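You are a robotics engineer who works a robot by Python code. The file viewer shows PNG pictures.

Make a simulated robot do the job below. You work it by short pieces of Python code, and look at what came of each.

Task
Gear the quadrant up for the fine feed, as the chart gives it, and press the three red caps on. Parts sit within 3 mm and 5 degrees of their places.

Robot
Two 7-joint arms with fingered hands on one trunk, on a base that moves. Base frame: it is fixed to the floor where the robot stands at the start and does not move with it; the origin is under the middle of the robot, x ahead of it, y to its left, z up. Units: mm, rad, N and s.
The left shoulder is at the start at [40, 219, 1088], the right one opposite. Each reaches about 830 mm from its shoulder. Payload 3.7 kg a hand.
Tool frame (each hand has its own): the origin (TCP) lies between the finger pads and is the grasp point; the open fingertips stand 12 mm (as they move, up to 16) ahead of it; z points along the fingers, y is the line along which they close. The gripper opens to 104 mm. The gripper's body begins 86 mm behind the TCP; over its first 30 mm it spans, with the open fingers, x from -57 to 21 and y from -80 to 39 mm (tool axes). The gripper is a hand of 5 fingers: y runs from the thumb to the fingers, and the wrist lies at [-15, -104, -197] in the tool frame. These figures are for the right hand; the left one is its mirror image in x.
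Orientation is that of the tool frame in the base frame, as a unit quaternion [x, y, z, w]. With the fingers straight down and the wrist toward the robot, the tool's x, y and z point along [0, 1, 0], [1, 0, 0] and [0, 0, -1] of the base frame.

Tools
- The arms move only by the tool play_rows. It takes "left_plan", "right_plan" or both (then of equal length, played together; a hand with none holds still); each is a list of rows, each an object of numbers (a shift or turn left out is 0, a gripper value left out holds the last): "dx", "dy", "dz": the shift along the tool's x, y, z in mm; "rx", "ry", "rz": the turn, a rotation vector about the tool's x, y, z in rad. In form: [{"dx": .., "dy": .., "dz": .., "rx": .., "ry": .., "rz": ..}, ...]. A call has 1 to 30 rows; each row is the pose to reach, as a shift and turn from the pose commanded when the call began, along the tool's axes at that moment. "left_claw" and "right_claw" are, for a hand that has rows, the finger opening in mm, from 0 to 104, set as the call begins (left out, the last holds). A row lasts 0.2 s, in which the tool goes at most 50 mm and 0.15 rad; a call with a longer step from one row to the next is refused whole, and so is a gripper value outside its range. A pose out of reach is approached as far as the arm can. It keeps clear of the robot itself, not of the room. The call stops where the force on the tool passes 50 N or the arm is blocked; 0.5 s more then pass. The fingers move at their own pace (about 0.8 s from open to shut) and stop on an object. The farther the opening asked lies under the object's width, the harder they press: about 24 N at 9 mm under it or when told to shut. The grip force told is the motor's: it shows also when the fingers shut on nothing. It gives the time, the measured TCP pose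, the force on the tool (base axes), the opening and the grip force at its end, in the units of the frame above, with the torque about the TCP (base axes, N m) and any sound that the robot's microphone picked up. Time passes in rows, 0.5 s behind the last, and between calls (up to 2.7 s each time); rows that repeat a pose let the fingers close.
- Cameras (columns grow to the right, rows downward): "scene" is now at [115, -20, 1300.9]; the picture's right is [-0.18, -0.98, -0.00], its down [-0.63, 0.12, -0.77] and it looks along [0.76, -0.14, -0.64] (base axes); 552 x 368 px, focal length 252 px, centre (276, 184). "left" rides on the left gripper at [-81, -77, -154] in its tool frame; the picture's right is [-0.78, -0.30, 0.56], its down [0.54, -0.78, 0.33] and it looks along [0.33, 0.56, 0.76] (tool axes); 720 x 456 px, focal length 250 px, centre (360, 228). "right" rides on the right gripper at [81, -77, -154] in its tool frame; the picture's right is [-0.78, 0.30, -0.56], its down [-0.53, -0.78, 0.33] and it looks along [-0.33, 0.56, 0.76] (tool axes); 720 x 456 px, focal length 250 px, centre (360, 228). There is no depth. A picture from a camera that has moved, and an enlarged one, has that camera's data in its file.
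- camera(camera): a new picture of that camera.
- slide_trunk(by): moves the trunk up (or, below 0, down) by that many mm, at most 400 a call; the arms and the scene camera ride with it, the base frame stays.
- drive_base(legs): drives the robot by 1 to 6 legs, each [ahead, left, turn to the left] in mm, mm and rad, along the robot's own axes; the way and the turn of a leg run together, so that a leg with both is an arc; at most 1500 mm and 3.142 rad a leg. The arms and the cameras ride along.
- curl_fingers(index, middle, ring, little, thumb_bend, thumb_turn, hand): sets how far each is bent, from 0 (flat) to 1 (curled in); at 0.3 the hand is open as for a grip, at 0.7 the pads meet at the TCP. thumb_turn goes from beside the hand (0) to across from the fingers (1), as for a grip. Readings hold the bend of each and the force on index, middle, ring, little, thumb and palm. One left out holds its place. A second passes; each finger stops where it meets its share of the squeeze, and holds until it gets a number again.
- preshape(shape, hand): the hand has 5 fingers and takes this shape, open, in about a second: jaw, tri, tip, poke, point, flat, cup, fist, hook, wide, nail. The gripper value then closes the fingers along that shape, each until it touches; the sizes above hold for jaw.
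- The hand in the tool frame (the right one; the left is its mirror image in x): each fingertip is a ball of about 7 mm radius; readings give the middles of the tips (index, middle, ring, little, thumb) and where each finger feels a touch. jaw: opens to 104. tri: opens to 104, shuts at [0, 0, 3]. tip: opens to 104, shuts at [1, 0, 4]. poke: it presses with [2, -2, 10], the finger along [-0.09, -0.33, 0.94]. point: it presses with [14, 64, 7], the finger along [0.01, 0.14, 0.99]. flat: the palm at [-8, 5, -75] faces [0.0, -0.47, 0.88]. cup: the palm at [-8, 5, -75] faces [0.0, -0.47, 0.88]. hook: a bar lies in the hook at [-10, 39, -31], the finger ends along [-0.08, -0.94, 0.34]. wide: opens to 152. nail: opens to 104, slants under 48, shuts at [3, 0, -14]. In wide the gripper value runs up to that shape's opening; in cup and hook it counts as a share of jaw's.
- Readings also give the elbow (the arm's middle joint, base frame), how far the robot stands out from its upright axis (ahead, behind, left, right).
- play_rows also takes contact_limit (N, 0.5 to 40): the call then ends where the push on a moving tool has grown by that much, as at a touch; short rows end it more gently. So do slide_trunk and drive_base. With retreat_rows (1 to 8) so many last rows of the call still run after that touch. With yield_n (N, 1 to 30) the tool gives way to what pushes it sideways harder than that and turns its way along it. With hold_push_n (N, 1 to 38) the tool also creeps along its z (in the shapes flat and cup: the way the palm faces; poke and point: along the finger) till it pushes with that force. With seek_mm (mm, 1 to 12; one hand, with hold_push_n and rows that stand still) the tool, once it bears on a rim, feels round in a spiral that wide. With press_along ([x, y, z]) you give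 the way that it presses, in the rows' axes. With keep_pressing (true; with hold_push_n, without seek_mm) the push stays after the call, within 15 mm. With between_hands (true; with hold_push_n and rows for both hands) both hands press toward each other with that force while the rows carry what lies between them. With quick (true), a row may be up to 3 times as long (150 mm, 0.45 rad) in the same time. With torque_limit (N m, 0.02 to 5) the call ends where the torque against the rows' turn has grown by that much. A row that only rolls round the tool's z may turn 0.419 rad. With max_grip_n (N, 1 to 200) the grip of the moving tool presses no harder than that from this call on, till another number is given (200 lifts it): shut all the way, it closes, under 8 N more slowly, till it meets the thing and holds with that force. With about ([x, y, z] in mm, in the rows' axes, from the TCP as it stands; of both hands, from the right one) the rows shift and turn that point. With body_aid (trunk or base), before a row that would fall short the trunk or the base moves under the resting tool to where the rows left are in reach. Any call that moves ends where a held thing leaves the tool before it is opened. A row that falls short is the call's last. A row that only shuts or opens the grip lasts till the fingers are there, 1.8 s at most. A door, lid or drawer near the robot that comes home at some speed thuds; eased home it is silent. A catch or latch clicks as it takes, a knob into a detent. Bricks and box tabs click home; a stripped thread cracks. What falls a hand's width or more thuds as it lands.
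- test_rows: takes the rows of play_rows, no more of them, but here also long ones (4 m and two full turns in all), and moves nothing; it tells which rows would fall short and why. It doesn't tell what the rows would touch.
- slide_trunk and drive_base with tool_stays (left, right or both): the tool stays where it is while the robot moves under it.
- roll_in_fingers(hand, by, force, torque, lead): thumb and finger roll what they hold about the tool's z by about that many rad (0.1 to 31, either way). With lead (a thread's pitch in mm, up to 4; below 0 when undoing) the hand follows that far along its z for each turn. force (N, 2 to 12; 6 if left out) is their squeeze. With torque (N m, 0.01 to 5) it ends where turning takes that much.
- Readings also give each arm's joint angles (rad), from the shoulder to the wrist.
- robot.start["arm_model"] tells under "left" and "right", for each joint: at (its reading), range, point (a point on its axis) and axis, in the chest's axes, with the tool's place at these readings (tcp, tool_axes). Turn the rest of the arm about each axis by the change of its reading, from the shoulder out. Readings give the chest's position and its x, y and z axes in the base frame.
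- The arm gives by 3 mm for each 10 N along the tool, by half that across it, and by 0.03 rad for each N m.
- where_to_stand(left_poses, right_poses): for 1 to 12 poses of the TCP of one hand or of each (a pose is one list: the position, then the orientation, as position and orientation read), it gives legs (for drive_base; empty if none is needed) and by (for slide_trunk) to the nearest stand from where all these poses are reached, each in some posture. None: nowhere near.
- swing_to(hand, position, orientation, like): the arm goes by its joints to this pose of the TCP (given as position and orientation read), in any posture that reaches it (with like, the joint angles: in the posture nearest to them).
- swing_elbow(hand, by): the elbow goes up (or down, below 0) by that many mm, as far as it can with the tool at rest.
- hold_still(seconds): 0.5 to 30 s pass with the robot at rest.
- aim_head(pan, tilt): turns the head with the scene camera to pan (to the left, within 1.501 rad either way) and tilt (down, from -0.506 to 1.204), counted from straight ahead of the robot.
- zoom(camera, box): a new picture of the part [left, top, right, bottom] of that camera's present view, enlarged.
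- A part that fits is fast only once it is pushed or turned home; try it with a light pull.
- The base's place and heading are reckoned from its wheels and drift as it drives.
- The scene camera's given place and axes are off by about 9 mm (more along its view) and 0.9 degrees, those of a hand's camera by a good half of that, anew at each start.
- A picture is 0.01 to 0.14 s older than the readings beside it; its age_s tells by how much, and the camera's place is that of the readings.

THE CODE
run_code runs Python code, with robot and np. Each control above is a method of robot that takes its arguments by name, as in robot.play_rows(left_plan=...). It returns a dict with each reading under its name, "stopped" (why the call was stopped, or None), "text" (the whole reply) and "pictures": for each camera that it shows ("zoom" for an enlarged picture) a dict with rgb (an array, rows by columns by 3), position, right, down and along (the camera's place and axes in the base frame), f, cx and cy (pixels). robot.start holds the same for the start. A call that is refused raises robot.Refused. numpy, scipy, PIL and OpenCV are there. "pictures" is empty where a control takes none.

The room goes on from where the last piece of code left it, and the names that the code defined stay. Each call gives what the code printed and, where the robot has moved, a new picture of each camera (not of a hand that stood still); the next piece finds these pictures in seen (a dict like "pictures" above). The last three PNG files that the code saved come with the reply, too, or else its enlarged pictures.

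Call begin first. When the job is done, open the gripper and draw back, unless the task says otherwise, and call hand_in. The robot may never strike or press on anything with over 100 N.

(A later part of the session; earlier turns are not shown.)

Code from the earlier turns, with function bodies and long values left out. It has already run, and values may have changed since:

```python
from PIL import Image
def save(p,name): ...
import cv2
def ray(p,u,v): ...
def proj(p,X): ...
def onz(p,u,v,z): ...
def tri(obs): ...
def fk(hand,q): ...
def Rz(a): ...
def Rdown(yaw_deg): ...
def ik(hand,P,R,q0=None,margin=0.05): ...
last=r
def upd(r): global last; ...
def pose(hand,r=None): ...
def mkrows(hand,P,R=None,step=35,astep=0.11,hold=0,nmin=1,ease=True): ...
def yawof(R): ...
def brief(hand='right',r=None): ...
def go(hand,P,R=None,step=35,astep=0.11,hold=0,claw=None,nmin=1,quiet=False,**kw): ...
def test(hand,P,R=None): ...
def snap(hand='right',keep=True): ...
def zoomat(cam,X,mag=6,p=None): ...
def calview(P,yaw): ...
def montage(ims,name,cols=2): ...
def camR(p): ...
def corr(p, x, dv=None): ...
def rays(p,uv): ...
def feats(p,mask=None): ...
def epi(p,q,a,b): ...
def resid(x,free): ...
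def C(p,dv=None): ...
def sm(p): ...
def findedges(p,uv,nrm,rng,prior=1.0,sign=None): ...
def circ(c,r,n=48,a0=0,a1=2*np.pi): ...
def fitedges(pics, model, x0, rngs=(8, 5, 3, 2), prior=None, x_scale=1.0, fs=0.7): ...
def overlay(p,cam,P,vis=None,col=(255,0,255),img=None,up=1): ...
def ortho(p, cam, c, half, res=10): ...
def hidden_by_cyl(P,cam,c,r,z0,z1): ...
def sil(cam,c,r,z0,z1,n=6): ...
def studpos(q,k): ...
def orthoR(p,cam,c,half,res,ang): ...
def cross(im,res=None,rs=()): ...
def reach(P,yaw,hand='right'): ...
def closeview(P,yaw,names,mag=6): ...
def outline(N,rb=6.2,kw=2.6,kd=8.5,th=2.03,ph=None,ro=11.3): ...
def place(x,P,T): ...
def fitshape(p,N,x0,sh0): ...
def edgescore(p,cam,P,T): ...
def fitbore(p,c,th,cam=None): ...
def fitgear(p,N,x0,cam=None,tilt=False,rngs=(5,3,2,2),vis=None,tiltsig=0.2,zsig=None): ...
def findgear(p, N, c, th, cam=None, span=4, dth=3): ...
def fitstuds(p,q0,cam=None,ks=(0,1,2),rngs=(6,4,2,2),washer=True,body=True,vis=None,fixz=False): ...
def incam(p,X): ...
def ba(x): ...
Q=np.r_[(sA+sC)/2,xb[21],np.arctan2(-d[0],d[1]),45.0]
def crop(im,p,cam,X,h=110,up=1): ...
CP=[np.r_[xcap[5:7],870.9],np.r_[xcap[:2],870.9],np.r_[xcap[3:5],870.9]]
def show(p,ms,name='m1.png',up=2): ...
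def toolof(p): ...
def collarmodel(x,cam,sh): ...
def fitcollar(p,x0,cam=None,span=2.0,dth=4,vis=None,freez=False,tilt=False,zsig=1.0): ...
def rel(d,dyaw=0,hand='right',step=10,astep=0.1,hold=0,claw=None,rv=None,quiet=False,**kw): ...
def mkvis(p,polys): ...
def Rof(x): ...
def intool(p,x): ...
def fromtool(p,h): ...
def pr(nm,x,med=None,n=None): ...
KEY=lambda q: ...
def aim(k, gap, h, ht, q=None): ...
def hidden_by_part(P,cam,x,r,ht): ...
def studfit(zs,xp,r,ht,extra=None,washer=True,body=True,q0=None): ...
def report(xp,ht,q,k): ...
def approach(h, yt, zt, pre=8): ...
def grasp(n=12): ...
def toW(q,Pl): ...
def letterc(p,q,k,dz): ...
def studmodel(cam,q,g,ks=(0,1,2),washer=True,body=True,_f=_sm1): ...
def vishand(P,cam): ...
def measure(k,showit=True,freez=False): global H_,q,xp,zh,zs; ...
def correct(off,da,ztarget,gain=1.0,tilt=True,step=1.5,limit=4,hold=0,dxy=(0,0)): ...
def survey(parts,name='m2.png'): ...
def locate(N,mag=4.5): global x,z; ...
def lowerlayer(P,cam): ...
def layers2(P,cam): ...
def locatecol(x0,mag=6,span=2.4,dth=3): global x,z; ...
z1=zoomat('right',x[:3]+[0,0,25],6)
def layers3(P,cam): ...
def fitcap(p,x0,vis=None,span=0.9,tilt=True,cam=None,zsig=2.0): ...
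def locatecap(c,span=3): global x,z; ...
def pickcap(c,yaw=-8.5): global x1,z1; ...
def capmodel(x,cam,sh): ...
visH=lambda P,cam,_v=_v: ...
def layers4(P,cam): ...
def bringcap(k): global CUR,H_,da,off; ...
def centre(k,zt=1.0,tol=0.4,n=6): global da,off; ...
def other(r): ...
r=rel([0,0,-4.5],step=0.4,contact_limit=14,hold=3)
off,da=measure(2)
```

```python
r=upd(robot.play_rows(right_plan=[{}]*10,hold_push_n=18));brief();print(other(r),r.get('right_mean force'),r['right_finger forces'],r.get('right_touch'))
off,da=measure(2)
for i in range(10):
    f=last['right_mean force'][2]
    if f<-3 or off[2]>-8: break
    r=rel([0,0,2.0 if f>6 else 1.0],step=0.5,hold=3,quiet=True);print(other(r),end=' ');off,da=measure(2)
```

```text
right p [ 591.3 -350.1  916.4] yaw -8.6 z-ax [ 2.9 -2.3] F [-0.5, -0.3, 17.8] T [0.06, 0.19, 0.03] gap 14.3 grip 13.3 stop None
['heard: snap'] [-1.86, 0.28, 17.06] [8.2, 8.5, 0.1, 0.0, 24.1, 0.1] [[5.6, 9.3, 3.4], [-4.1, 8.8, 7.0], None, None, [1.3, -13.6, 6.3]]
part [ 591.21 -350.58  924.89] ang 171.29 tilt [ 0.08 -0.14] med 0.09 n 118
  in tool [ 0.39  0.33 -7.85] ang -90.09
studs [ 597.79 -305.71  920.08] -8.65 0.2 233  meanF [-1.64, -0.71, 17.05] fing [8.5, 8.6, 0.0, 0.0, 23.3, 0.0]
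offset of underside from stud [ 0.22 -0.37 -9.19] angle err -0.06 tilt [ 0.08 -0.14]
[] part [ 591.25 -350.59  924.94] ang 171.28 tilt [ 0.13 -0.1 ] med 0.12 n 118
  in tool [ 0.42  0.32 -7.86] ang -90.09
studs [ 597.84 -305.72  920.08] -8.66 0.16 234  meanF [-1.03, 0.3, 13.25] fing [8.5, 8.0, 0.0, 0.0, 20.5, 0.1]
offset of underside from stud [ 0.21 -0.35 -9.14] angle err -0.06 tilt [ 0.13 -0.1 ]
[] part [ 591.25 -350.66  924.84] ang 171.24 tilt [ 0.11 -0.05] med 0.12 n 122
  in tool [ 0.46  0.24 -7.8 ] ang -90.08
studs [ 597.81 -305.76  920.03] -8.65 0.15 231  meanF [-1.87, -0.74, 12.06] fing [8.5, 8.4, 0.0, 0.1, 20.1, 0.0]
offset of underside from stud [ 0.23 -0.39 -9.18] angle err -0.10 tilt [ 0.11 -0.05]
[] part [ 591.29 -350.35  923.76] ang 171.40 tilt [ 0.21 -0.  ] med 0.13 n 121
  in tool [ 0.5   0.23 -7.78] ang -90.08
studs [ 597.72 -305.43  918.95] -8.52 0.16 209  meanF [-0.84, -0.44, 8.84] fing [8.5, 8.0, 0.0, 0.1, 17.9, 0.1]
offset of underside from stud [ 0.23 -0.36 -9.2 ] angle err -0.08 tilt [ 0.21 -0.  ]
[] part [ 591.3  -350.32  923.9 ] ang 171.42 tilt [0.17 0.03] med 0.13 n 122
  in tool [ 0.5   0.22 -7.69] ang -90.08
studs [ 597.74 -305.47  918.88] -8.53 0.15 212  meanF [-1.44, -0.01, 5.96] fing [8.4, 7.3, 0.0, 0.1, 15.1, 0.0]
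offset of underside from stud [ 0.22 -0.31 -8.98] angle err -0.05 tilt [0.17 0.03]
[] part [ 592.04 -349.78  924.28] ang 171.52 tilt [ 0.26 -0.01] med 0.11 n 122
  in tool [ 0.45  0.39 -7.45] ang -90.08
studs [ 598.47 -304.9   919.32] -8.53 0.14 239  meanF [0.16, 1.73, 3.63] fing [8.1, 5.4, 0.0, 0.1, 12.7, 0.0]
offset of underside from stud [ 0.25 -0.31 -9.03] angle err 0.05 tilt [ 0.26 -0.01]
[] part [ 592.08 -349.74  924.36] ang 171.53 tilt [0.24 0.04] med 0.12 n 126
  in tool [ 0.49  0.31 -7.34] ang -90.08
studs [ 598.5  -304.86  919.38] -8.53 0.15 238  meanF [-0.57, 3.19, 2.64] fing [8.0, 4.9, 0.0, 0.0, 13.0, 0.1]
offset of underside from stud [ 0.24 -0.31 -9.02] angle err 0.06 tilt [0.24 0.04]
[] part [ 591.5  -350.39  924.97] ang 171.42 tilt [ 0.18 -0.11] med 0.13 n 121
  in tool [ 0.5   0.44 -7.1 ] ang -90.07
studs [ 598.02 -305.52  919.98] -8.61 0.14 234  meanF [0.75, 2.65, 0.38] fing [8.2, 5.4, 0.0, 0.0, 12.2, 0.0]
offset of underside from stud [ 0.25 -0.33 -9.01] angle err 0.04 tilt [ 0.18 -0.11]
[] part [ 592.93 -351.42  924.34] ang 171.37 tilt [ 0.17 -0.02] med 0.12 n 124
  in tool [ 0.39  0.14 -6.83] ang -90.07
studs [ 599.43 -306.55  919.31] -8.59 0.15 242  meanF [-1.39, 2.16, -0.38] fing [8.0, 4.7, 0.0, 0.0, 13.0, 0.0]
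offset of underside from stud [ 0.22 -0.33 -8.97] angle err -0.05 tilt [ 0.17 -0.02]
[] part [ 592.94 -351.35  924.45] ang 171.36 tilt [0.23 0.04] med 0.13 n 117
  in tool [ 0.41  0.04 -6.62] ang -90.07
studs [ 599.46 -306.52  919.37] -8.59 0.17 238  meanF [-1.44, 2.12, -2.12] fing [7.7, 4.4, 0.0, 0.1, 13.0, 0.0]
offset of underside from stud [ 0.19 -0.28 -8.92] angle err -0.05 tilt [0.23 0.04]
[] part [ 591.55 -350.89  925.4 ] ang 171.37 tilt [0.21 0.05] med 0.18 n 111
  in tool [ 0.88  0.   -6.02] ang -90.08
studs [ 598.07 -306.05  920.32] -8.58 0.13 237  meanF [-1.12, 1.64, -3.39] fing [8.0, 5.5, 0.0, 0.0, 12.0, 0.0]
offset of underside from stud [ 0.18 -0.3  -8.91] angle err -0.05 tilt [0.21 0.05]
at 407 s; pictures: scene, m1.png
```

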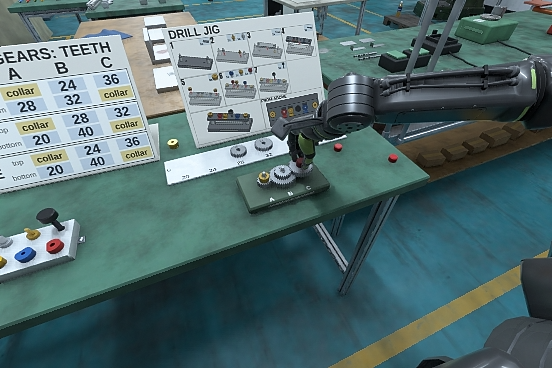

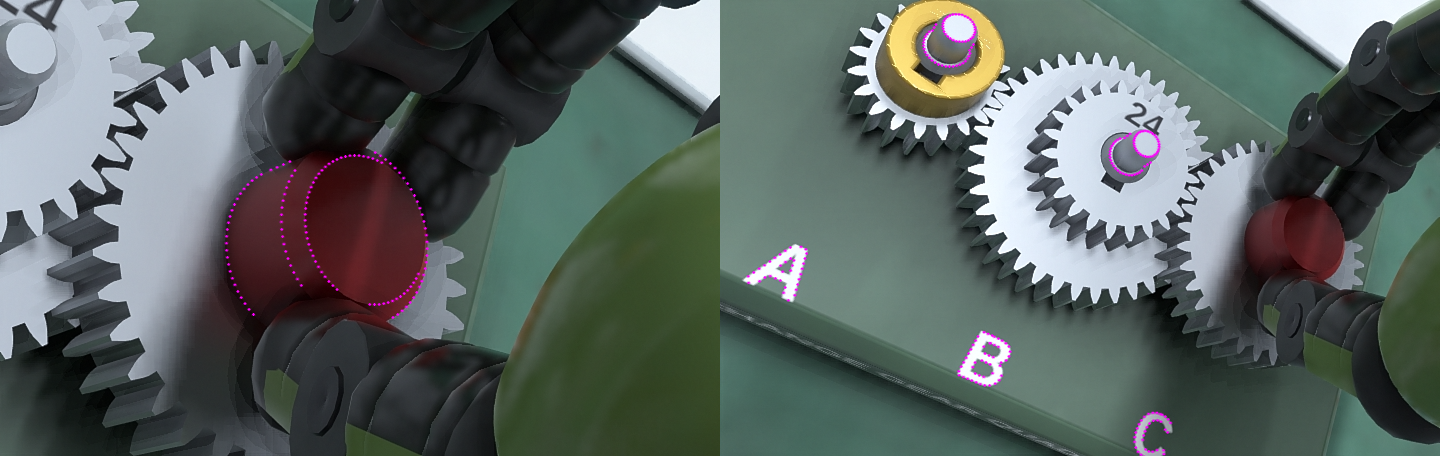

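```python
def letgo(claw=36):
    r=rel([0,0,-1.5],hold=2)
    r=upd(robot.play_rows(right_plan=[{}]*3,right_claw=claw));brief()
    r=rel([0,0,30],step=8,contact_limit=5)
    r=rel([0,0,20],step=20)
letgo()
pickcap(CP[1])
```

```text
right p [ 592.8 -350.8  918.7] yaw -8.5 z-ax [ 2.5 -2.4] F [-0.2, 2.4, 0.0] T [0.02, -0.01, -0.04] gap 12.3 grip 13.4 stop None
   meanF [0.33, 2.58, -0.69]
right p [ 591.1 -351.2  917.8] yaw -8.6 z-ax [ 2.3 -2.4] F [0.3, -0.4, -0.1] T [-0.01, 0.05, -0.01] gap 36.0 grip 0.1 stop None
right p [ 591.  -351.5  948.2] yaw -8.6 z-ax [ 2.3 -2.4] F [0.2, 0.6, 0.7] T [0.05, 0.02, 0.01] gap 36.0 grip 0.0 stop None
right p [ 591.7 -350.9  968.2] yaw -8.5 z-ax [ 2.3 -2.4] F [0.1, -0.1, 0.0] T [0.01, 0.01, -0.03] gap 36.0 grip 0.1 stop None
right p [ 642.  -513.9  950.7] yaw -8.4 z-ax [ 0.1 -0.1] F [1.0, -0.2, -0.8] T [0.03, 0.01, -0.01] gap 39.3 grip 0.1 stop None
right p [ 638.7 -512.4  900.3] yaw -8.5 z-ax [ 0.1 -0.1] F [-0.6, -0.2, -0.4] T [0.01, 0.0, -0.01] gap 39.3 grip 0.1 stop None
cap [ 640.35 -512.9   870.  ] ang 171.46 tilt [-0.  0.] med 0.12 n 199
in tool [-0.83   1.341 30.508] [0.1, 0.0, 0.0, 0.0, 0.0, 0.1]
right p [ 642.2 -514.   863.9] yaw -8.5 z-ax [ 0.1 -0.1] F [-0.4, -1.0, -0.1] T [-0.01, -0.01, -0.01] gap 39.3 grip 0.1 stop None
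cap [ 640.39 -513.67  869.89] ang 171.46 tilt [-0.  0.] med 0.12 n 168
in tool [-0.067 -2.022 -6.616] [0.0, 0.6, 0.0, 0.1, 0.0, 0.0]
right p [ 641.  -514.3  863.1] yaw -8.5 z-ax [ 0.1 -0.1] F [0.6, 0.0, 0.2] T [-0.03, -0.01, 0.01] gap 40.6 grip 0.0 stop None
cap [ 639.68 -513.57  871.25] ang 171.46 tilt [0. 0.] med 0.12 n 168
in tool [ 0.18  -0.957 -7.12 ] [0.0, 0.2, 0.0, 0.0, 0.0, 0.1]
right p [ 641.1 -514.2  862.9] yaw -8.5 z-ax [ 0.1 -0.1] F [-0.4, -0.2, 0.7] T [-0.02, -0.01, 0.0] gap 14.8 grip 14.3 stop None
[6.2, 7.5, 0.0, 0.0, 12.6, 0.0] [[8.9, 13.1, 3.2], [-8.4, 13.0, 4.5], [-25.6, -7.3, -61.2], [-36.1, -7.3, -66.8], [0.6, -16.4, 2.9]] [[5.3, 9.5, 4.1], [-7.6, 7.8, 4.0], None, None, [0.5, -11.1, 3.1]]
right p [ 640.1 -513.2  888. ] yaw -8.5 z-ax [ 0.1 -0.1] F [0.3, 0.1, 0.1] T [0.0, -0.03, 0.03] gap 13.8 grip 14.0 stop None
   meanF [-0.05, -0.29, -0.12]
[5.9, 7.4, 0.0, 0.1, 12.1, 0.0]
lifted [ 639.61 -515.09  896.41] ang 171.46 tilt [ 0.39 -0.32] med 0.18 n 154
[-0.384 -0.319 -7.666]
at 427 s; pictures: scene, right, m1.png, m2.png
```

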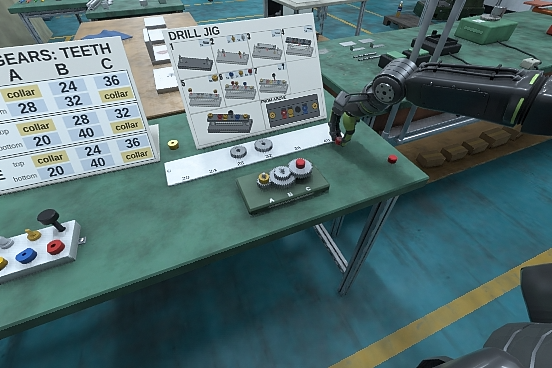

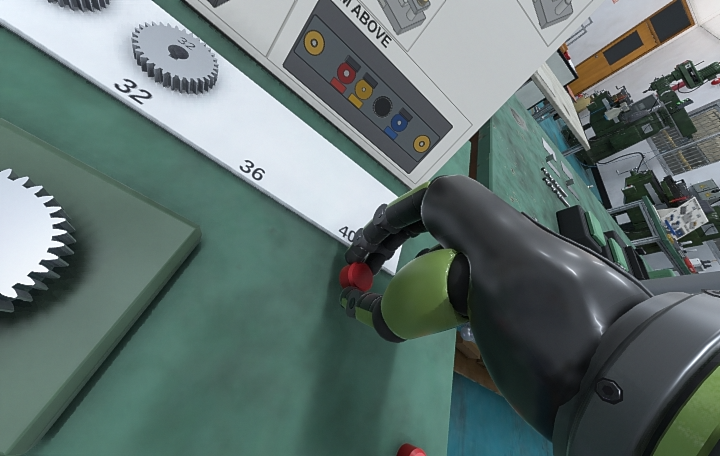

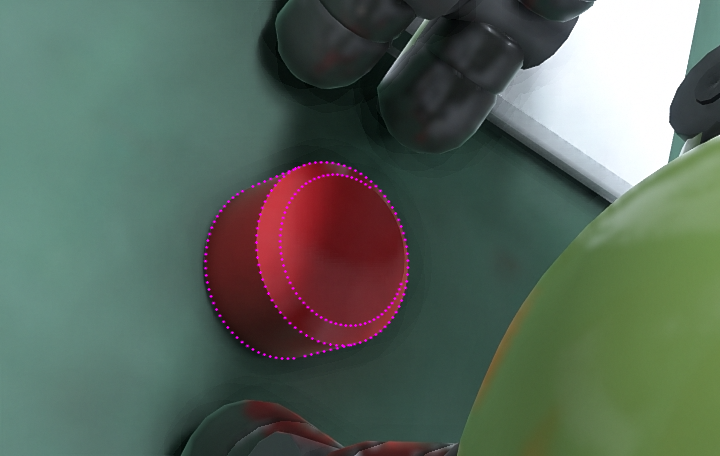

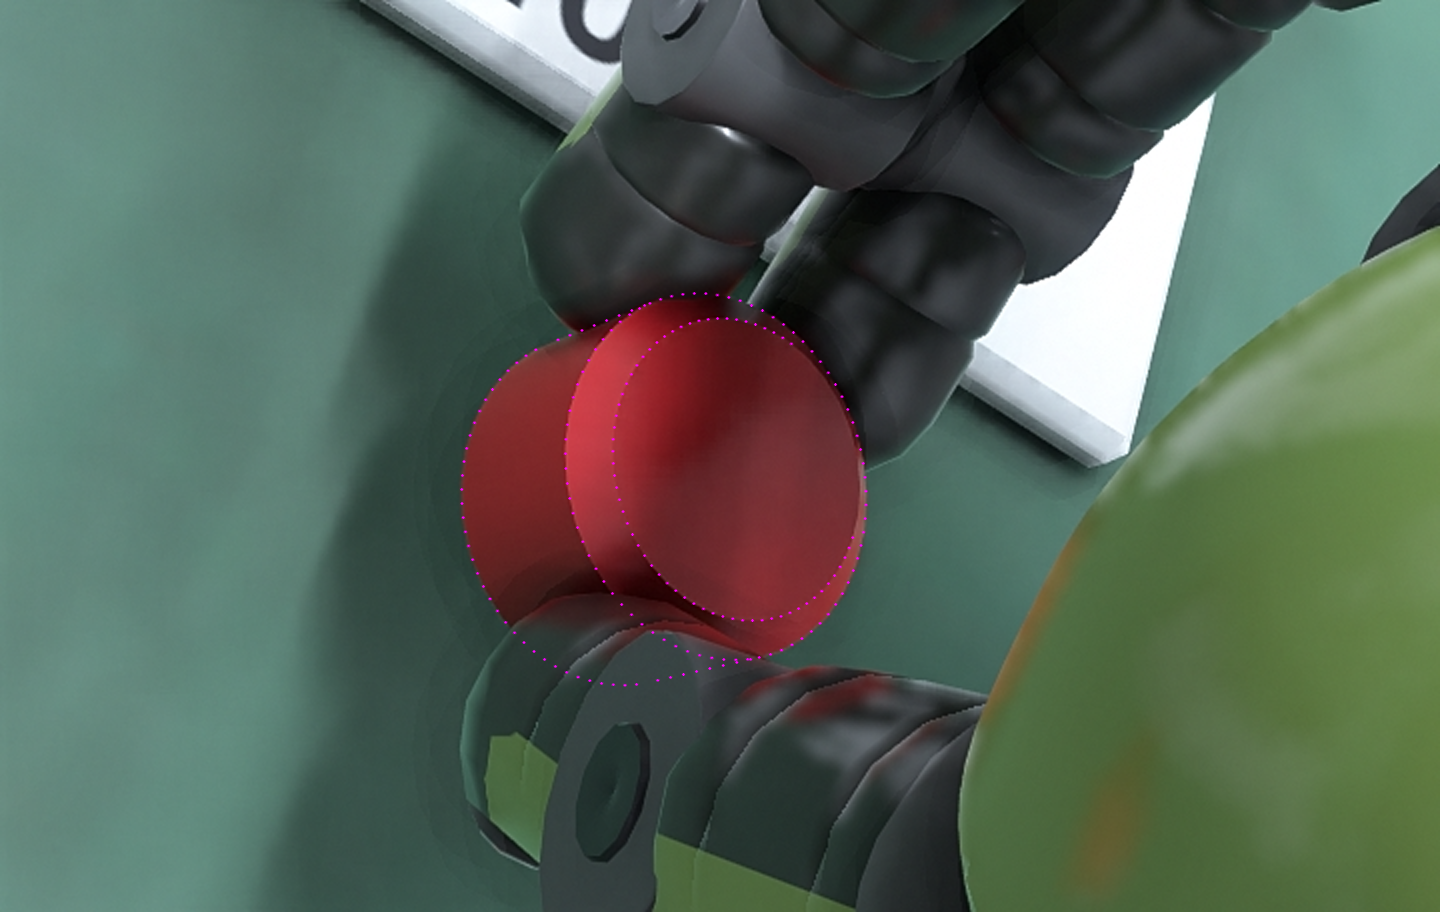

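```python
_v=mkvis(z1,[[(255,100),(262,145),(288,168),(310,155),(350,140),(385,100),(400,0),(310,0)],[(228,380),(240,330),(270,298),(310,292),(350,305),(380,325),(410,332),(500,345),(500,456),(230,456)]])
visH=lambda P,cam,_v=_v:_v(P,cam)&vishand(P,cam)
_l4=layers4
def layers4(P,cam,_f=_l4): return _f(P,cam)&~hidden_by_cyl(P,cam,studpos(Q,2),12,Q[2]-10,Q[2]+5)
bringcap(1)
centre(1)
r=correct(off,0,-6,gain=0.3,tilt=False,step=0.35,limit=4,hold=0);off,da=measure(1)
```

```text
[ 599.116 -305.461  940.035] -8.480718479170296
right p [ 639.8 -515.4  962. ] yaw -8.4 z-ax [ 0.1 -0.1] F [-0.2, -0.2, -0.1] T [-0.03, -0.02, -0.02] gap 13.4 grip 14.2 stop None
right p [ 599.5 -305.5  965.6] yaw -8.4 z-ax [-0.3 -0.1] F [-0.4, -0.3, -0.8] T [0.02, 0.0, 0.01] gap 13.8 grip 14.7 stop None
right p [ 598.8 -304.5  942.1] yaw -8.4 z-ax [-0.1 -0.9] F [-0.2, -0.6, -0.1] T [0.0, -0.02, -0.02] gap 14.4 grip 14.5 stop None
part [ 599.53 -304.74  948.38] ang 171.38 tilt [-2.27  0.76] med 0.12 n 131
  in tool [ 0.46  0.18 -7.76] ang -89.94
studs [ 598.47 -305.72  919.12] -8.61 0.11 193  meanF [0.13, -0.15, 0.07] fing [5.9, 6.3, 0.0, 0.0, 12.3, 0.0]
offset of underside from stud [ 0.87  0.42 15.27] angle err -0.01 tilt [-2.27  0.76]
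right p [ 599.5 -305.8  928.8] yaw -8.4 z-ax [0.4 1.5] F [0.4, -0.3, 0.1] T [0.01, 0.01, 0.01] gap 13.4 grip 14.2 stop None
part [ 598.92 -305.89  936.86] ang 171.49 tilt [3.35 0.77] med 0.13 n 136
  in tool [-0.25  0.52 -7.57] ang -89.94
studs [ 598.4  -305.78  919.94] -8.56 0.12 186  meanF [-0.15, 0.2, 0.02] fing [5.9, 7.0, 0.1, 0.0, 12.3, 0.0]
offset of underside from stud [0.33 0.7  2.94] angle err 0.05 tilt [3.35 0.77]
right p [ 598.  -305.8  928.5] yaw -8.3 z-ax [ 1.3 -1.7] F [-0.6, 0.0, 0.1] T [0.01, -0.02, 0.0] gap 13.2 grip 14.1 stop None
part [ 598.86 -306.36  936.88] ang 171.50 tilt [-2.51  0.38] med 0.11 n 125
  in tool [-0.03  0.16 -7.43] ang -89.94
studs [ 599.22 -305.95  920.94] -8.62 0.12 229  meanF [0.09, -0.09, -0.3] fing [7.3, 8.7, 0.0, 0.1, 13.7, 0.0]
offset of underside from stud [-0.45 -1.03  1.95] angle err 0.12 tilt [-2.51  0.38]
right p [ 598.8 -305.1  926.5] yaw -8.3 z-ax [ 1.2 -1.7] F [0.9, 0.1, 0.8] T [0.05, -0.01, 0.04] gap 13.4 grip 14.4 stop None
part [ 597.57 -304.44  934.75] ang 171.49 tilt [-2.44  0.46] med 0.15 n 135
  in tool [-0.28 -0.03 -7.5 ] ang -89.94
studs [ 597.65 -304.54  920.22] -8.62 0.1 179  meanF [-0.01, 0.04, 0.02] fing [7.1, 8.7, 0.1, 0.1, 13.5, 0.0]
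offset of underside from stud [-0.19 -0.5   0.54] angle err 0.12 tilt [-2.44  0.46]
right p [ 598.8 -304.3  927.1] yaw -8.4 z-ax [ 1.2 -1.7] F [-1.0, 0.0, 0.1] T [-0.01, -0.04, 0.0] gap 13.4 grip 14.3 stop None
part [ 598.34 -305.35  935.52] ang 171.41 tilt [-2.54  0.44] med 0.17 n 134
  in tool [-0.29 -0.02 -7.49] ang -89.94
studs [ 597.91 -306.23  920.57] -8.66 0.13 188  meanF [-0.15, -0.34, 0.03] fing [7.1, 8.7, 0.0, 0.0, 13.5, 0.1]
offset of underside from stud [0.33 0.26 0.97] angle err 0.07 tilt [-2.54  0.44]
right p [ 598.8 -304.2  927. ] yaw -8.4 z-ax [ 1.2 -1.7] F [0.0, -0.2, -0.9] T [-0.03, 0.02, -0.03] gap 13.4 grip 14.7 stop None
part [ 598.35 -305.33  935.54] ang 171.41 tilt [-2.54  0.41] med 0.16 n 134
  in tool [-0.28 -0.03 -7.5 ] ang -89.94
studs [ 597.93 -306.22  920.55] -8.67 0.12 189  meanF [0.08, -0.18, -0.12] fing [7.1, 8.6, 0.0, 0.0, 13.4, 0.0]
offset of underside from stud [0.32 0.27 1.01] angle err 0.08 tilt [-2.54  0.41]
right p [ 597.1 -305.1  928.7] yaw -8.4 z-ax [ 1.2 -1.8] F [-0.2, -0.4, -0.7] T [0.0, -0.02, 0.03] gap 13.4 grip 14.1 stop None
part [ 599.43 -305.89  935.32] ang 171.53 tilt [-2.57  0.39] med 0.16 n 132
  in tool [-0.29 -0.02 -7.49] ang -89.94
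studs [ 599.83 -306.47  919.85] -8.53 0.12 186  meanF [0.09, 0.04, 0.07] fing [7.1, 8.7, 0.0, 0.0, 13.5, 0.0]
offset of underside from stud [-0.49 -0.05  1.49] angle err 0.06 tilt [-2.57  0.39]
right p [ 597.2 -304.9  928.5] yaw -8.3 z-ax [ 1.1 -1.6] F [-0.4, 0.3, -0.4] T [0.04, 0.0, 0.0] gap 13.4 grip 14.1 stop None
part [ 599.44 -305.8   935.33] ang 171.53 tilt [-2.57  0.38] med 0.16 n 133
  in tool [-0.29 -0.02 -7.49] ang -89.94
studs [ 599.82 -306.4   919.87] -8.53 0.13 185  meanF [0.13, -0.14, -0.07] fing [7.1, 8.7, 0.0, 0.1, 13.5, 0.0]
offset of underside from stud [-0.47 -0.02  1.47] angle err 0.06 tilt [-2.57  0.38]
right p [ 599.1 -303.4  926.4] yaw -8.3 z-ax [ 1.1 -1.6] F [0.5, -0.2, 0.7] T [-0.01, -0.02, 0.03] gap 13.4 grip 14.1 stop None
part [ 599.44 -305.18  934.36] ang 171.48 tilt [-2.44  0.4 ] med 0.13 n 134
  in tool [-0.28 -0.03 -7.51] ang -89.94
studs [ 598.54 -305.98  920.14] -8.63 0.12 182  meanF [0.2, -0.18, -0.55] fing [7.1, 8.7, 0.1, 0.1, 13.5, 0.0]
offset of underside from stud [0.8  0.21 0.23] angle err 0.11 tilt [-2.44  0.4 ]
right p [ 598.5 -305.1  921.6] yaw -8.3 z-ax [ 1.2 -1.8] F [-0.4, -0.4, 0.0] T [-0.04, 0.01, 0.04] gap 13.2 grip 14.1 stop None
part [ 598.4  -304.72  927.39] ang 171.51 tilt [-2.12  0.83] med 0.13 n 133
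  in tool [-0.46  0.3  -7.53] ang -89.94
studs [ 597.78 -304.95  918.86] -8.64 0.14 154  meanF [-0.23, 0.28, -0.11] fing [6.2, 7.1, 0.0, 0.1, 12.2, 0.0]
offset of underside from stud [ 0.42 -0.28 -5.46] angle err 0.15 tilt [-2.12  0.83]
at 449 s; pictures: scene, right, m1.png
```

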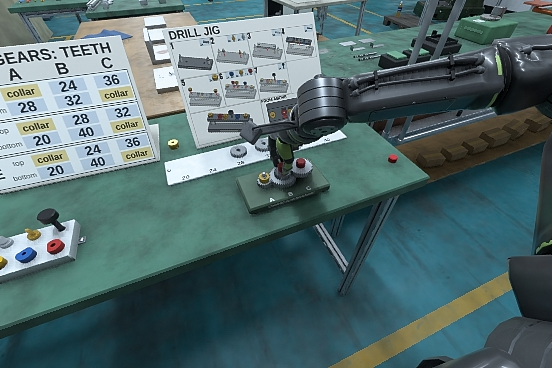

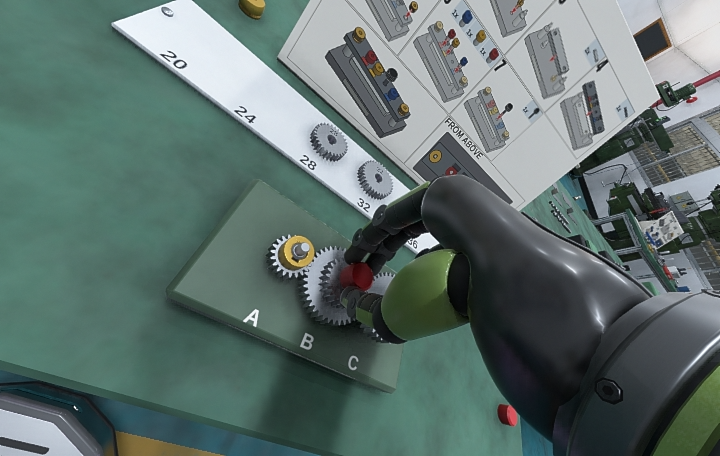

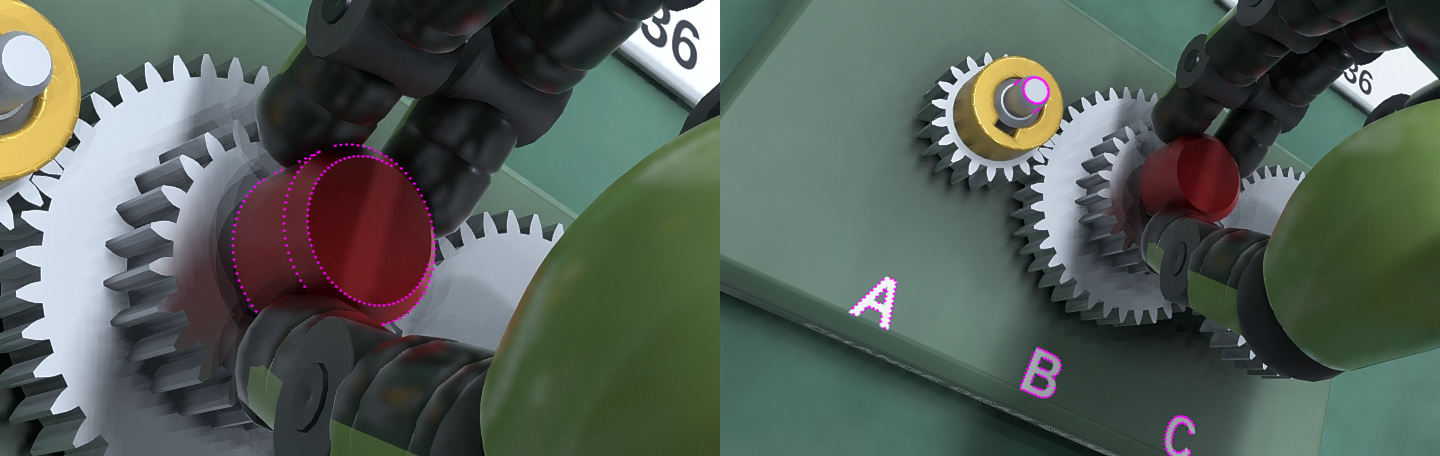

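```python
r=correct(off,0,-10,gain=0.4,tilt=True,step=0.4,limit=6,hold=2);off,da=measure(1)
r=upd(robot.play_rows(right_plan=[{}]*12,hold_push_n=18));brief();print(other(r),r.get('right_mean force'),r['right_finger forces'],r.get('right_touch'))
off,da=measure(1)
```

```text
right p [ 597.6 -304.2  915.6] yaw -8.4 z-ax [2.1 0.6] F [0.5, -0.4, 2.2] T [-0.02, 0.02, 0.0] gap 13.8 grip 13.9 stop None
   meanF [0.27, -0.11, 1.07]
part [ 598.67 -305.57  924.03] ang 171.57 tilt [ 0.09 -0.52] med 0.15 n 127
  in tool [-0.56  0.14 -7.9 ] ang -89.95
studs [ 598.63 -305.31  919.88] -8.54 0.11 173  meanF [0.68, -0.06, 1.47] fing [7.1, 7.4, 0.0, 0.0, 13.0, 0.1]
offset of underside from stud [ 0.16 -0.23 -9.84] angle err 0.11 tilt [ 0.09 -0.52]
right p [ 597.9 -305.2  915.2] yaw -8.9 z-ax [2.3 0.5] F [-3.1, -1.4, 18.9] T [0.05, 0.29, 0.01] gap 15.1 grip 13.4 stop None
[] [-2.71, -1.69, 15.97] [6.3, 7.9, 0.0, 0.0, 27.9, 0.0] [[6.5, 7.8, 3.5], [-6.8, 8.0, 3.5], None, None, [-0.3, -16.2, 6.9]]
part [ 597.79 -304.86  924.56] ang 171.05 tilt [-0.96 -0.32] med 0.15 n 139
  in tool [-0.69 -0.14 -8.54] ang -89.94
studs [ 597.7  -304.93  920.39] -8.67 0.12 171  meanF [-3.71, -2.09, 18.62] fing [6.4, 7.8, 0.0, 0.0, 27.8, 0.0]
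offset of underside from stud [ 0.17 -0.16 -9.83] angle err -0.27 tilt [-0.96 -0.32]
at 455 s; pictures: scene, right, m1.png
```

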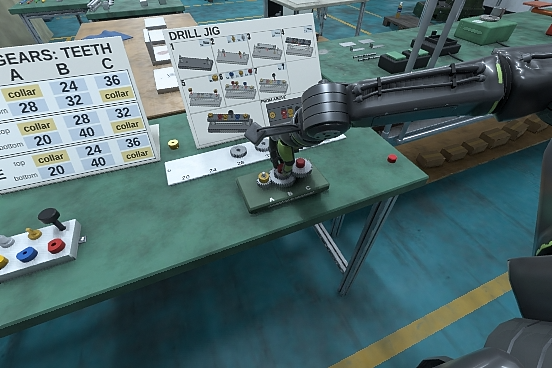

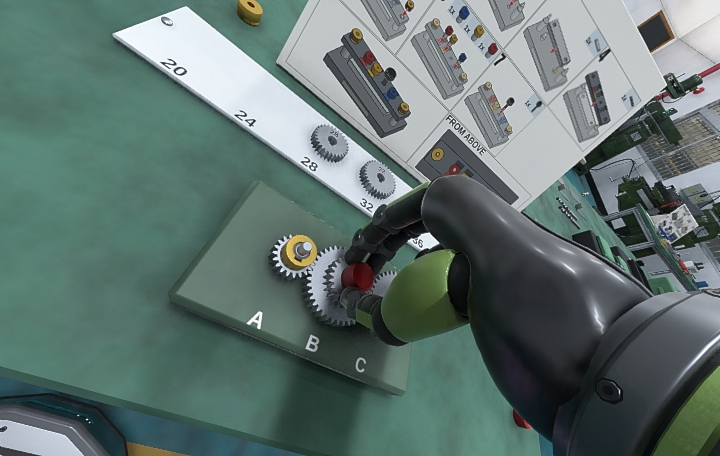

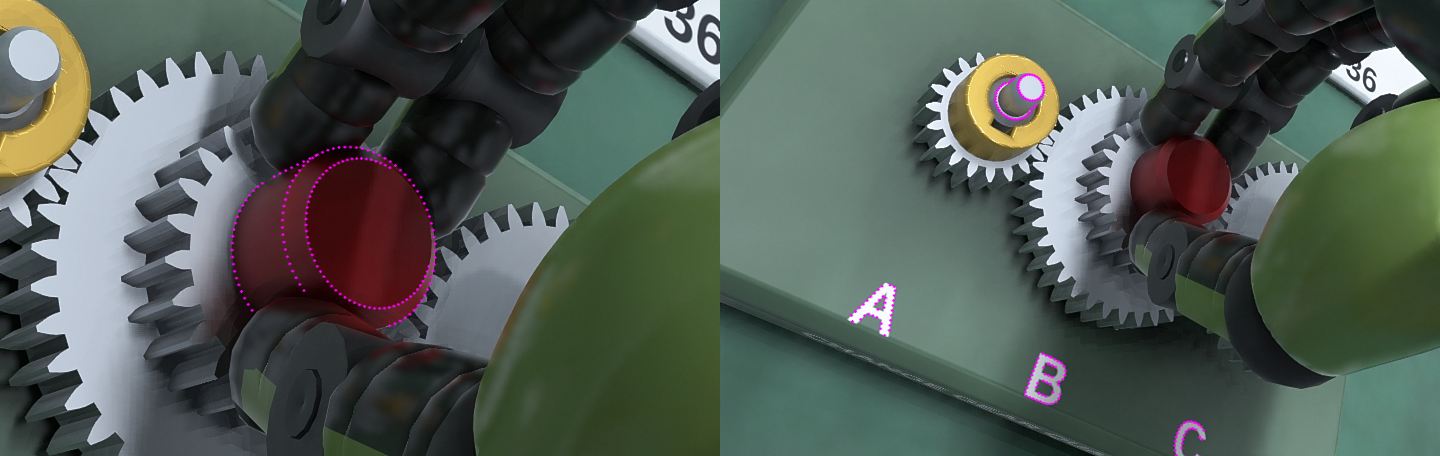

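```python
def unload(target=1.5):
    for i in range(12):
        f=last['right_mean force'][2]
        if f<target: break
        r=rel([0,0,float(np.clip((f-target)*0.45,0.8,5))],step=0.8,hold=3,quiet=True);print(r['right_mean force'],r['right_position'],other(r))
unload()
r=upd(robot.play_rows(right_plan=[{}]*3,right_claw=36));brief()
r=rel([0,0,30],step=8,contact_limit=5)
go('right',[600,-330,985],Rdown(-8.5),step=20)
r=upd(robot.preshape(shape='poke',hand='right'));print(r['right_fingertips'],r['right_finger_gap'])
zsc=zoomat('scene',[600,-320,965],3.5);Image.fromarray(cv2.resize(zsc['rgb'],None,fx=2,fy=2,interpolation=cv2.INTER_CUBIC)).save('m1.png')
```

```text
[-2.64, -1.06, 9.87] [598.1, -305.2, 915.3] []
[-0.35, -0.87, 2.92] [597.9, -305.2, 915.5] []
[-0.78, 0.62, 2.6] [597.8, -305.6, 915.6] []
[0.36, 0.11, 1.37] [597.8, -305.5, 915.6] []
right p [ 597.8 -305.7  914.9] yaw -8.9 z-ax [2.2 0.4] F [-0.3, 0.3, -1.0] T [0.02, 0.03, -0.01] gap 35.2 grip 0.1 stop None
right p [ 599.6 -304.1  944.4] yaw -8.9 z-ax [2.2 0.4] F [0.4, 1.6, 0.5] T [-0.01, -0.02, -0.02] gap 35.2 grip 0.1 stop None
right p [ 600.3 -330.6  987.1] yaw -8.4 z-ax [0.1 0.1] F [0.2, -0.3, -0.8] T [0.0, 0.04, 0.0] gap 35.2 grip 0.1 stop None
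[[2.1, 7.3, 5.8], [-8.8, -3.5, -44.9], [-24.9, -6.8, -49.3], [-37.6, -9.6, -56.7], [10.1, -0.2, -38.0]] 0.1
at 467 s; pictures: scene, right, m1.png
```

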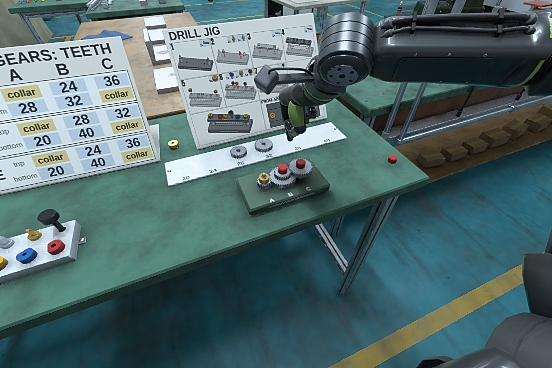

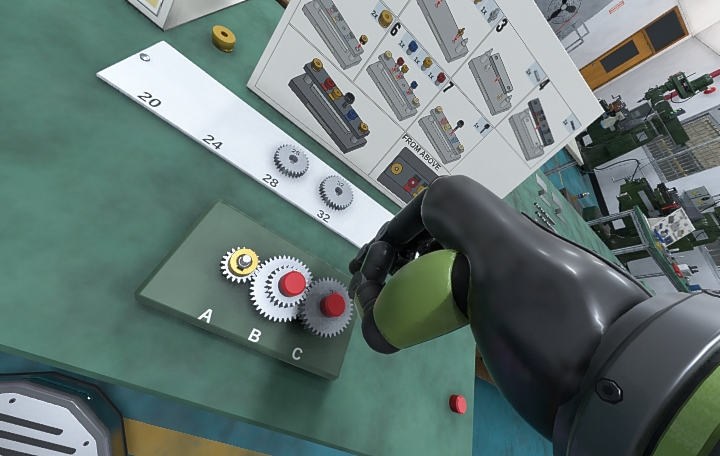

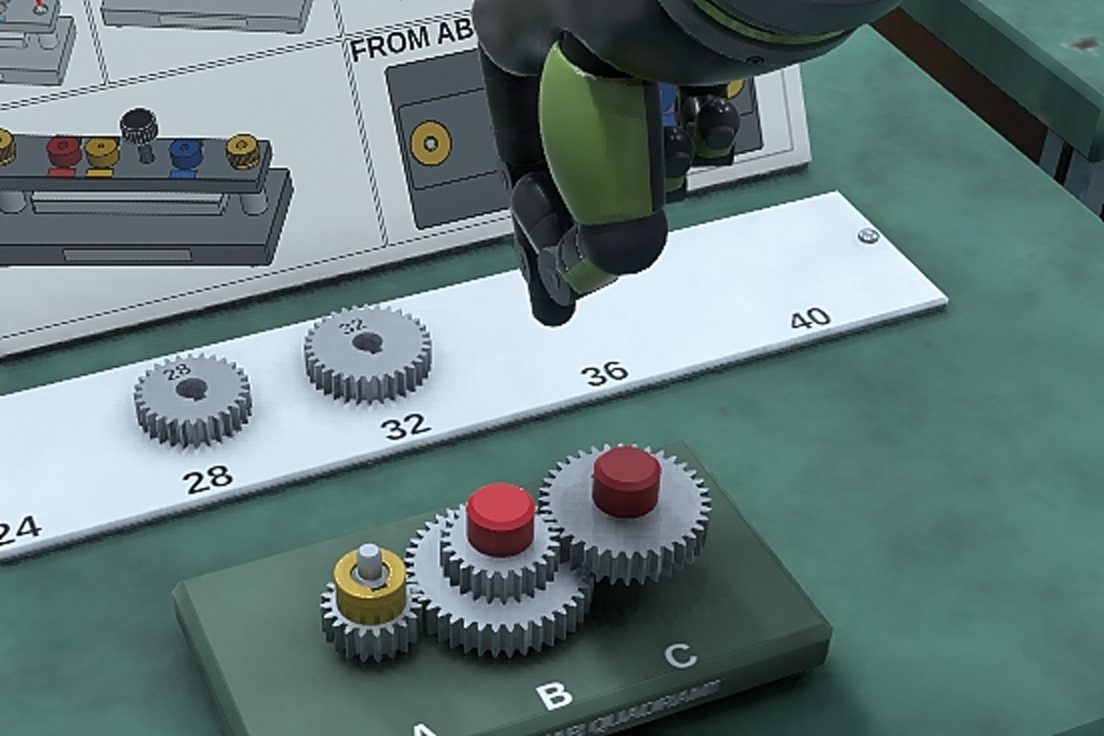

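```python
r=upd(robot.hold_still(seconds=1.5));print(r['right_fingertips'])
tip=np.array(r['right_fingertips'][0])
def overcap(k,gap=10):
    global tip
    tip=np.array(last['right_fingertips'][0]);R=Rdown(-8.5)
    top=studpos(Q,k)+[0,0,4.5]
    P=top-R@np.r_[tip[:2],0]+[0,0,tip[2]+7-5.3+gap]
    go('right',P,R,step=12,hold=2,contact_limit=5)
    upd(robot.hold_still(seconds=0.5));pf=snap(keep=False)
    zz=zoomat('right',top,6,pf);xx,med,n,m=fitcap(zz,np.r_[top,0],span=3,vis=vishand,tilt=False);h=intool(zz,xx)[0];tip=np.array(last['right_fingertips'][0]);print('cap in tool',h,med,n,'tip',tip)
    im=show(zz,[m],None,1);zsc=zoomat('scene',top,6);montage([im,zsc['rgb']],'m1.png')
    return h
h=overcap(1)
```

```text
[[1.2, 1.4, 3.1], [-9.4, -4.3, -46.6], [-25.0, -7.1, -55.3], [-37.0, -9.5, -61.3], [6.6, -3.3, -40.9]]
right p [ 595.  -307.4  939.5] yaw -8.3 z-ax [-0.1  0.3] F [-0.1, -0.5, -0.6] T [0.0, 0.0, 0.0] gap 0.1 grip 0.0 stop None
cap in tool [ 1.706  2.4   15.684] 0.2639027475001337 161 tip [1.2 1.4 3.1]
at 471 s; pictures: scene, right, m1.png
```

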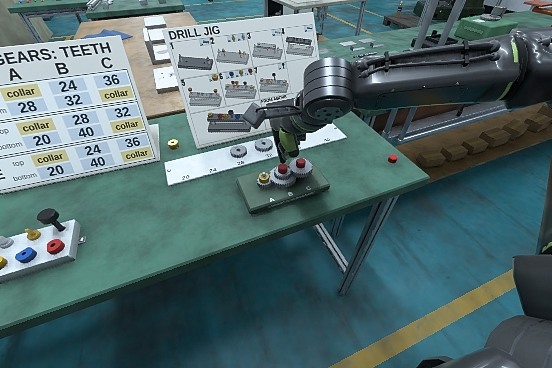

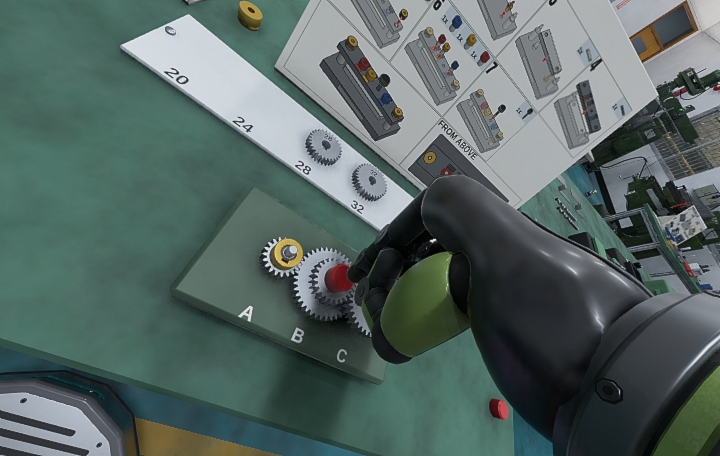

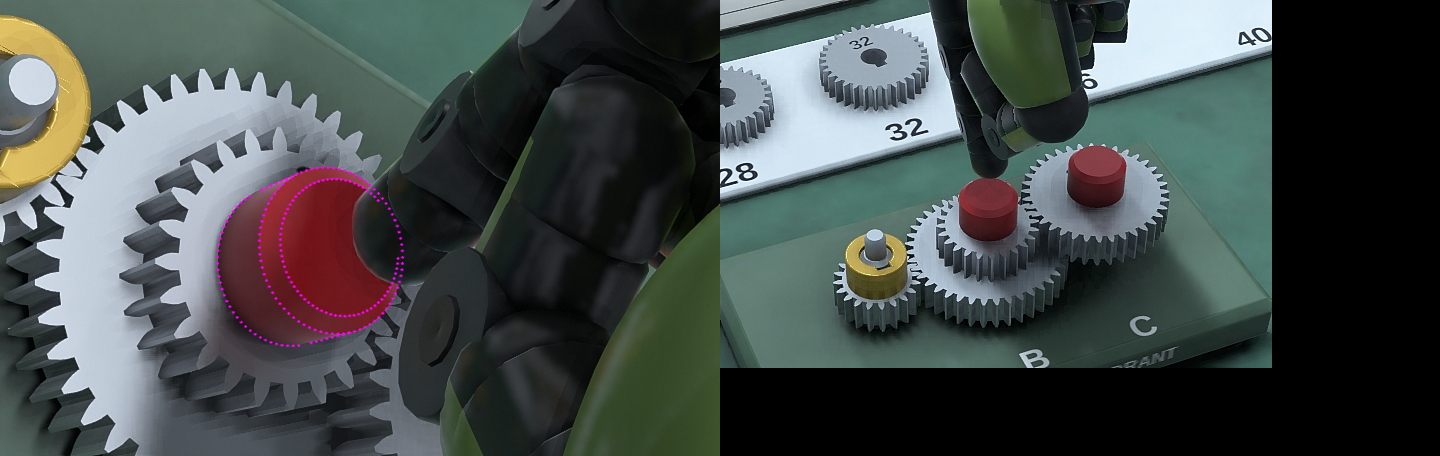

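```python
def presscap(h,f=18):
    d=pose('right')[1]@np.r_[h[0]-tip[0],h[1]-tip[1]+0.5,0]
    rel([d[0],d[1],-5],step=2,contact_limit=3)
    r=rel([0,0,-10],step=0.6,contact_limit=3);print(other(r),r.get('right_touch'))
    r=upd(robot.play_rows(right_plan=[{}]*14,hold_push_n=f,press_along=[0,0,1]));brief();print(other(r),r.get('right_mean force'),r['right_finger forces'],r.get('right_touch'),r['right_fingertips'][0])
presscap(h)
z=zoomat('right',studpos(Q,1),6);zsc=zoomat('scene',studpos(Q,1),6);montage([z['rgb'],zsc['rgb']],'m1.png')
```

```text
right p [ 597.6 -306.5  933.5] yaw -8.3 z-ax [-0.2  0.2] F [-0.3, 0.4, 0.1] T [0.01, 0.0, 0.0] gap 0.1 grip 0.1 stop None
right p [ 599.2 -307.   930.8] yaw -8.3 z-ax [-0.1  0.3] F [0.6, 0.7, -0.6] T [0.0, -0.04, 0.0] gap 0.1 grip 0.1 stop stopped in row 10 (right hand): the force on the tool changed by as much as was asked; the commanded pose now lies on the row's line, as far along as the tool got
["stopped in row 10 (right hand): the force on the tool changed by as much as was asked; the commanded pose now lies on the row's line, as far along as the tool got"] None
right p [ 599.4 -308.2  929.3] yaw -8.4 z-ax [0.8 0.1] F [-0.6, -2.1, 16.7] T [0.05, -0.04, -0.04] gap 0.1 grip 0.0 stop None
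[] [1.18, -3.49, 16.41] [17.0, 0.1, 0.1, 0.1, 0.0, 0.0] [[5.3, 3.2, 10.2], None, None, None, None] [2.6, -1.2, 2.8]
at 478 s; pictures: scene, right, m1.png
```

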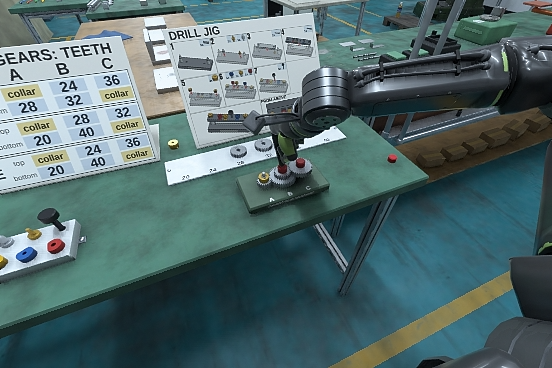

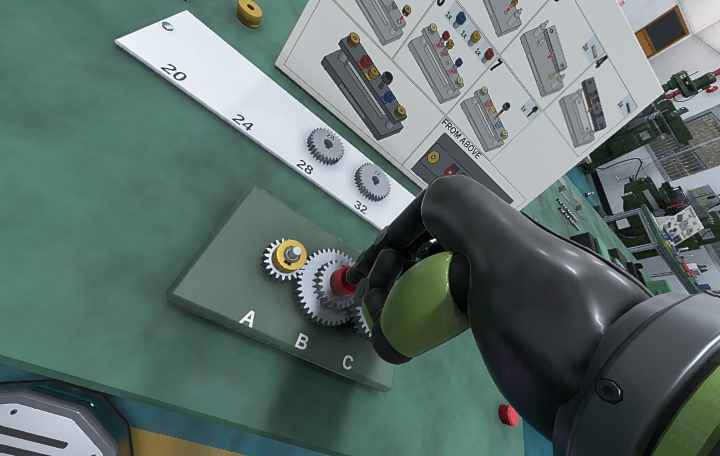

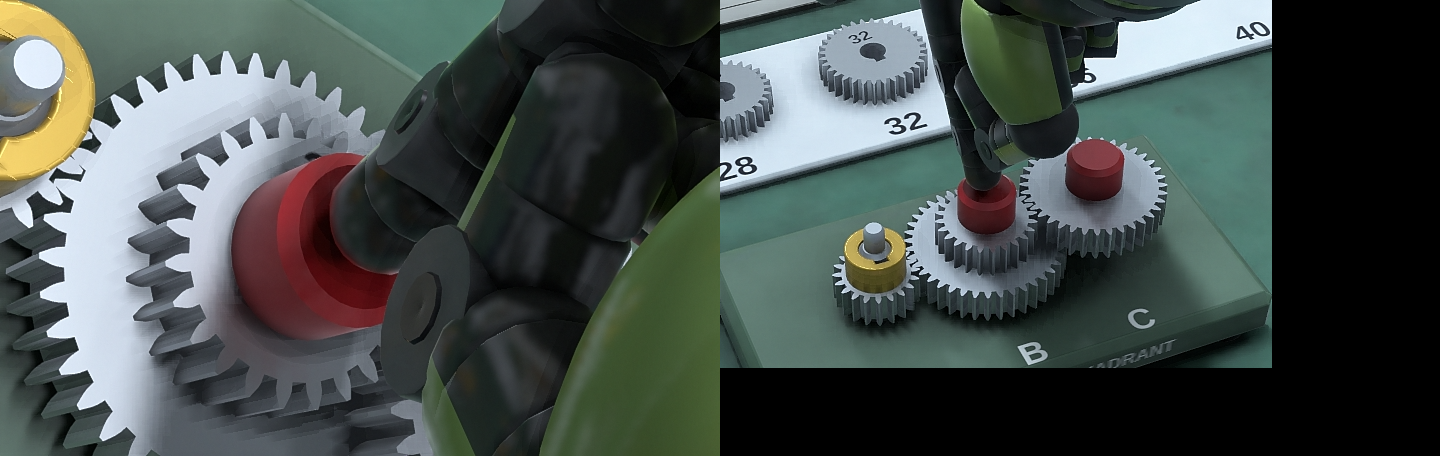

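```python
def upd(r):
    global last
    if 'right_position' in r: last=r
    for l in r['text'].split('\n'):
        if l.startswith('heard'): print('   >>>',l,'at',r.get('clock'))
    return r
r=upd(robot.hold_still(seconds=1));print(r['right_mean force'])
r=upd(robot.play_rows(right_plan=[{}]*16,hold_push_n=26,press_along=[0,0,1]));brief();print(other(r),r.get('right_mean force'),r['right_finger forces'],r.get('right_touch'),r['right_fingertips'][0])
r=upd(robot.hold_still(seconds=1));print(r['right_mean force'])
z=zoomat('right',studpos(Q,1),6);zsc=zoomat('scene',studpos(Q,1),6);montage([z['rgb'],zsc['rgb']],'m1.png')
```

```text
[-0.91, -3.08, 17.54]
right p [ 599.6 -305.8  929.8] yaw -8.4 z-ax [1.1 0.3] F [-3.4, -4.2, 27.1] T [0.08, -0.06, -0.03] gap 0.1 grip 0.2 stop None
[] [-2.85, -4.31, 25.7] [26.7, 0.0, 0.0, 0.1, 0.0, 0.0] [[4.9, 3.2, 11.6], None, None, None, None] [1.9, -0.6, 3.4]
[-3.54, -4.35, 26.59]
at 483 s; pictures: scene, m1.png
```

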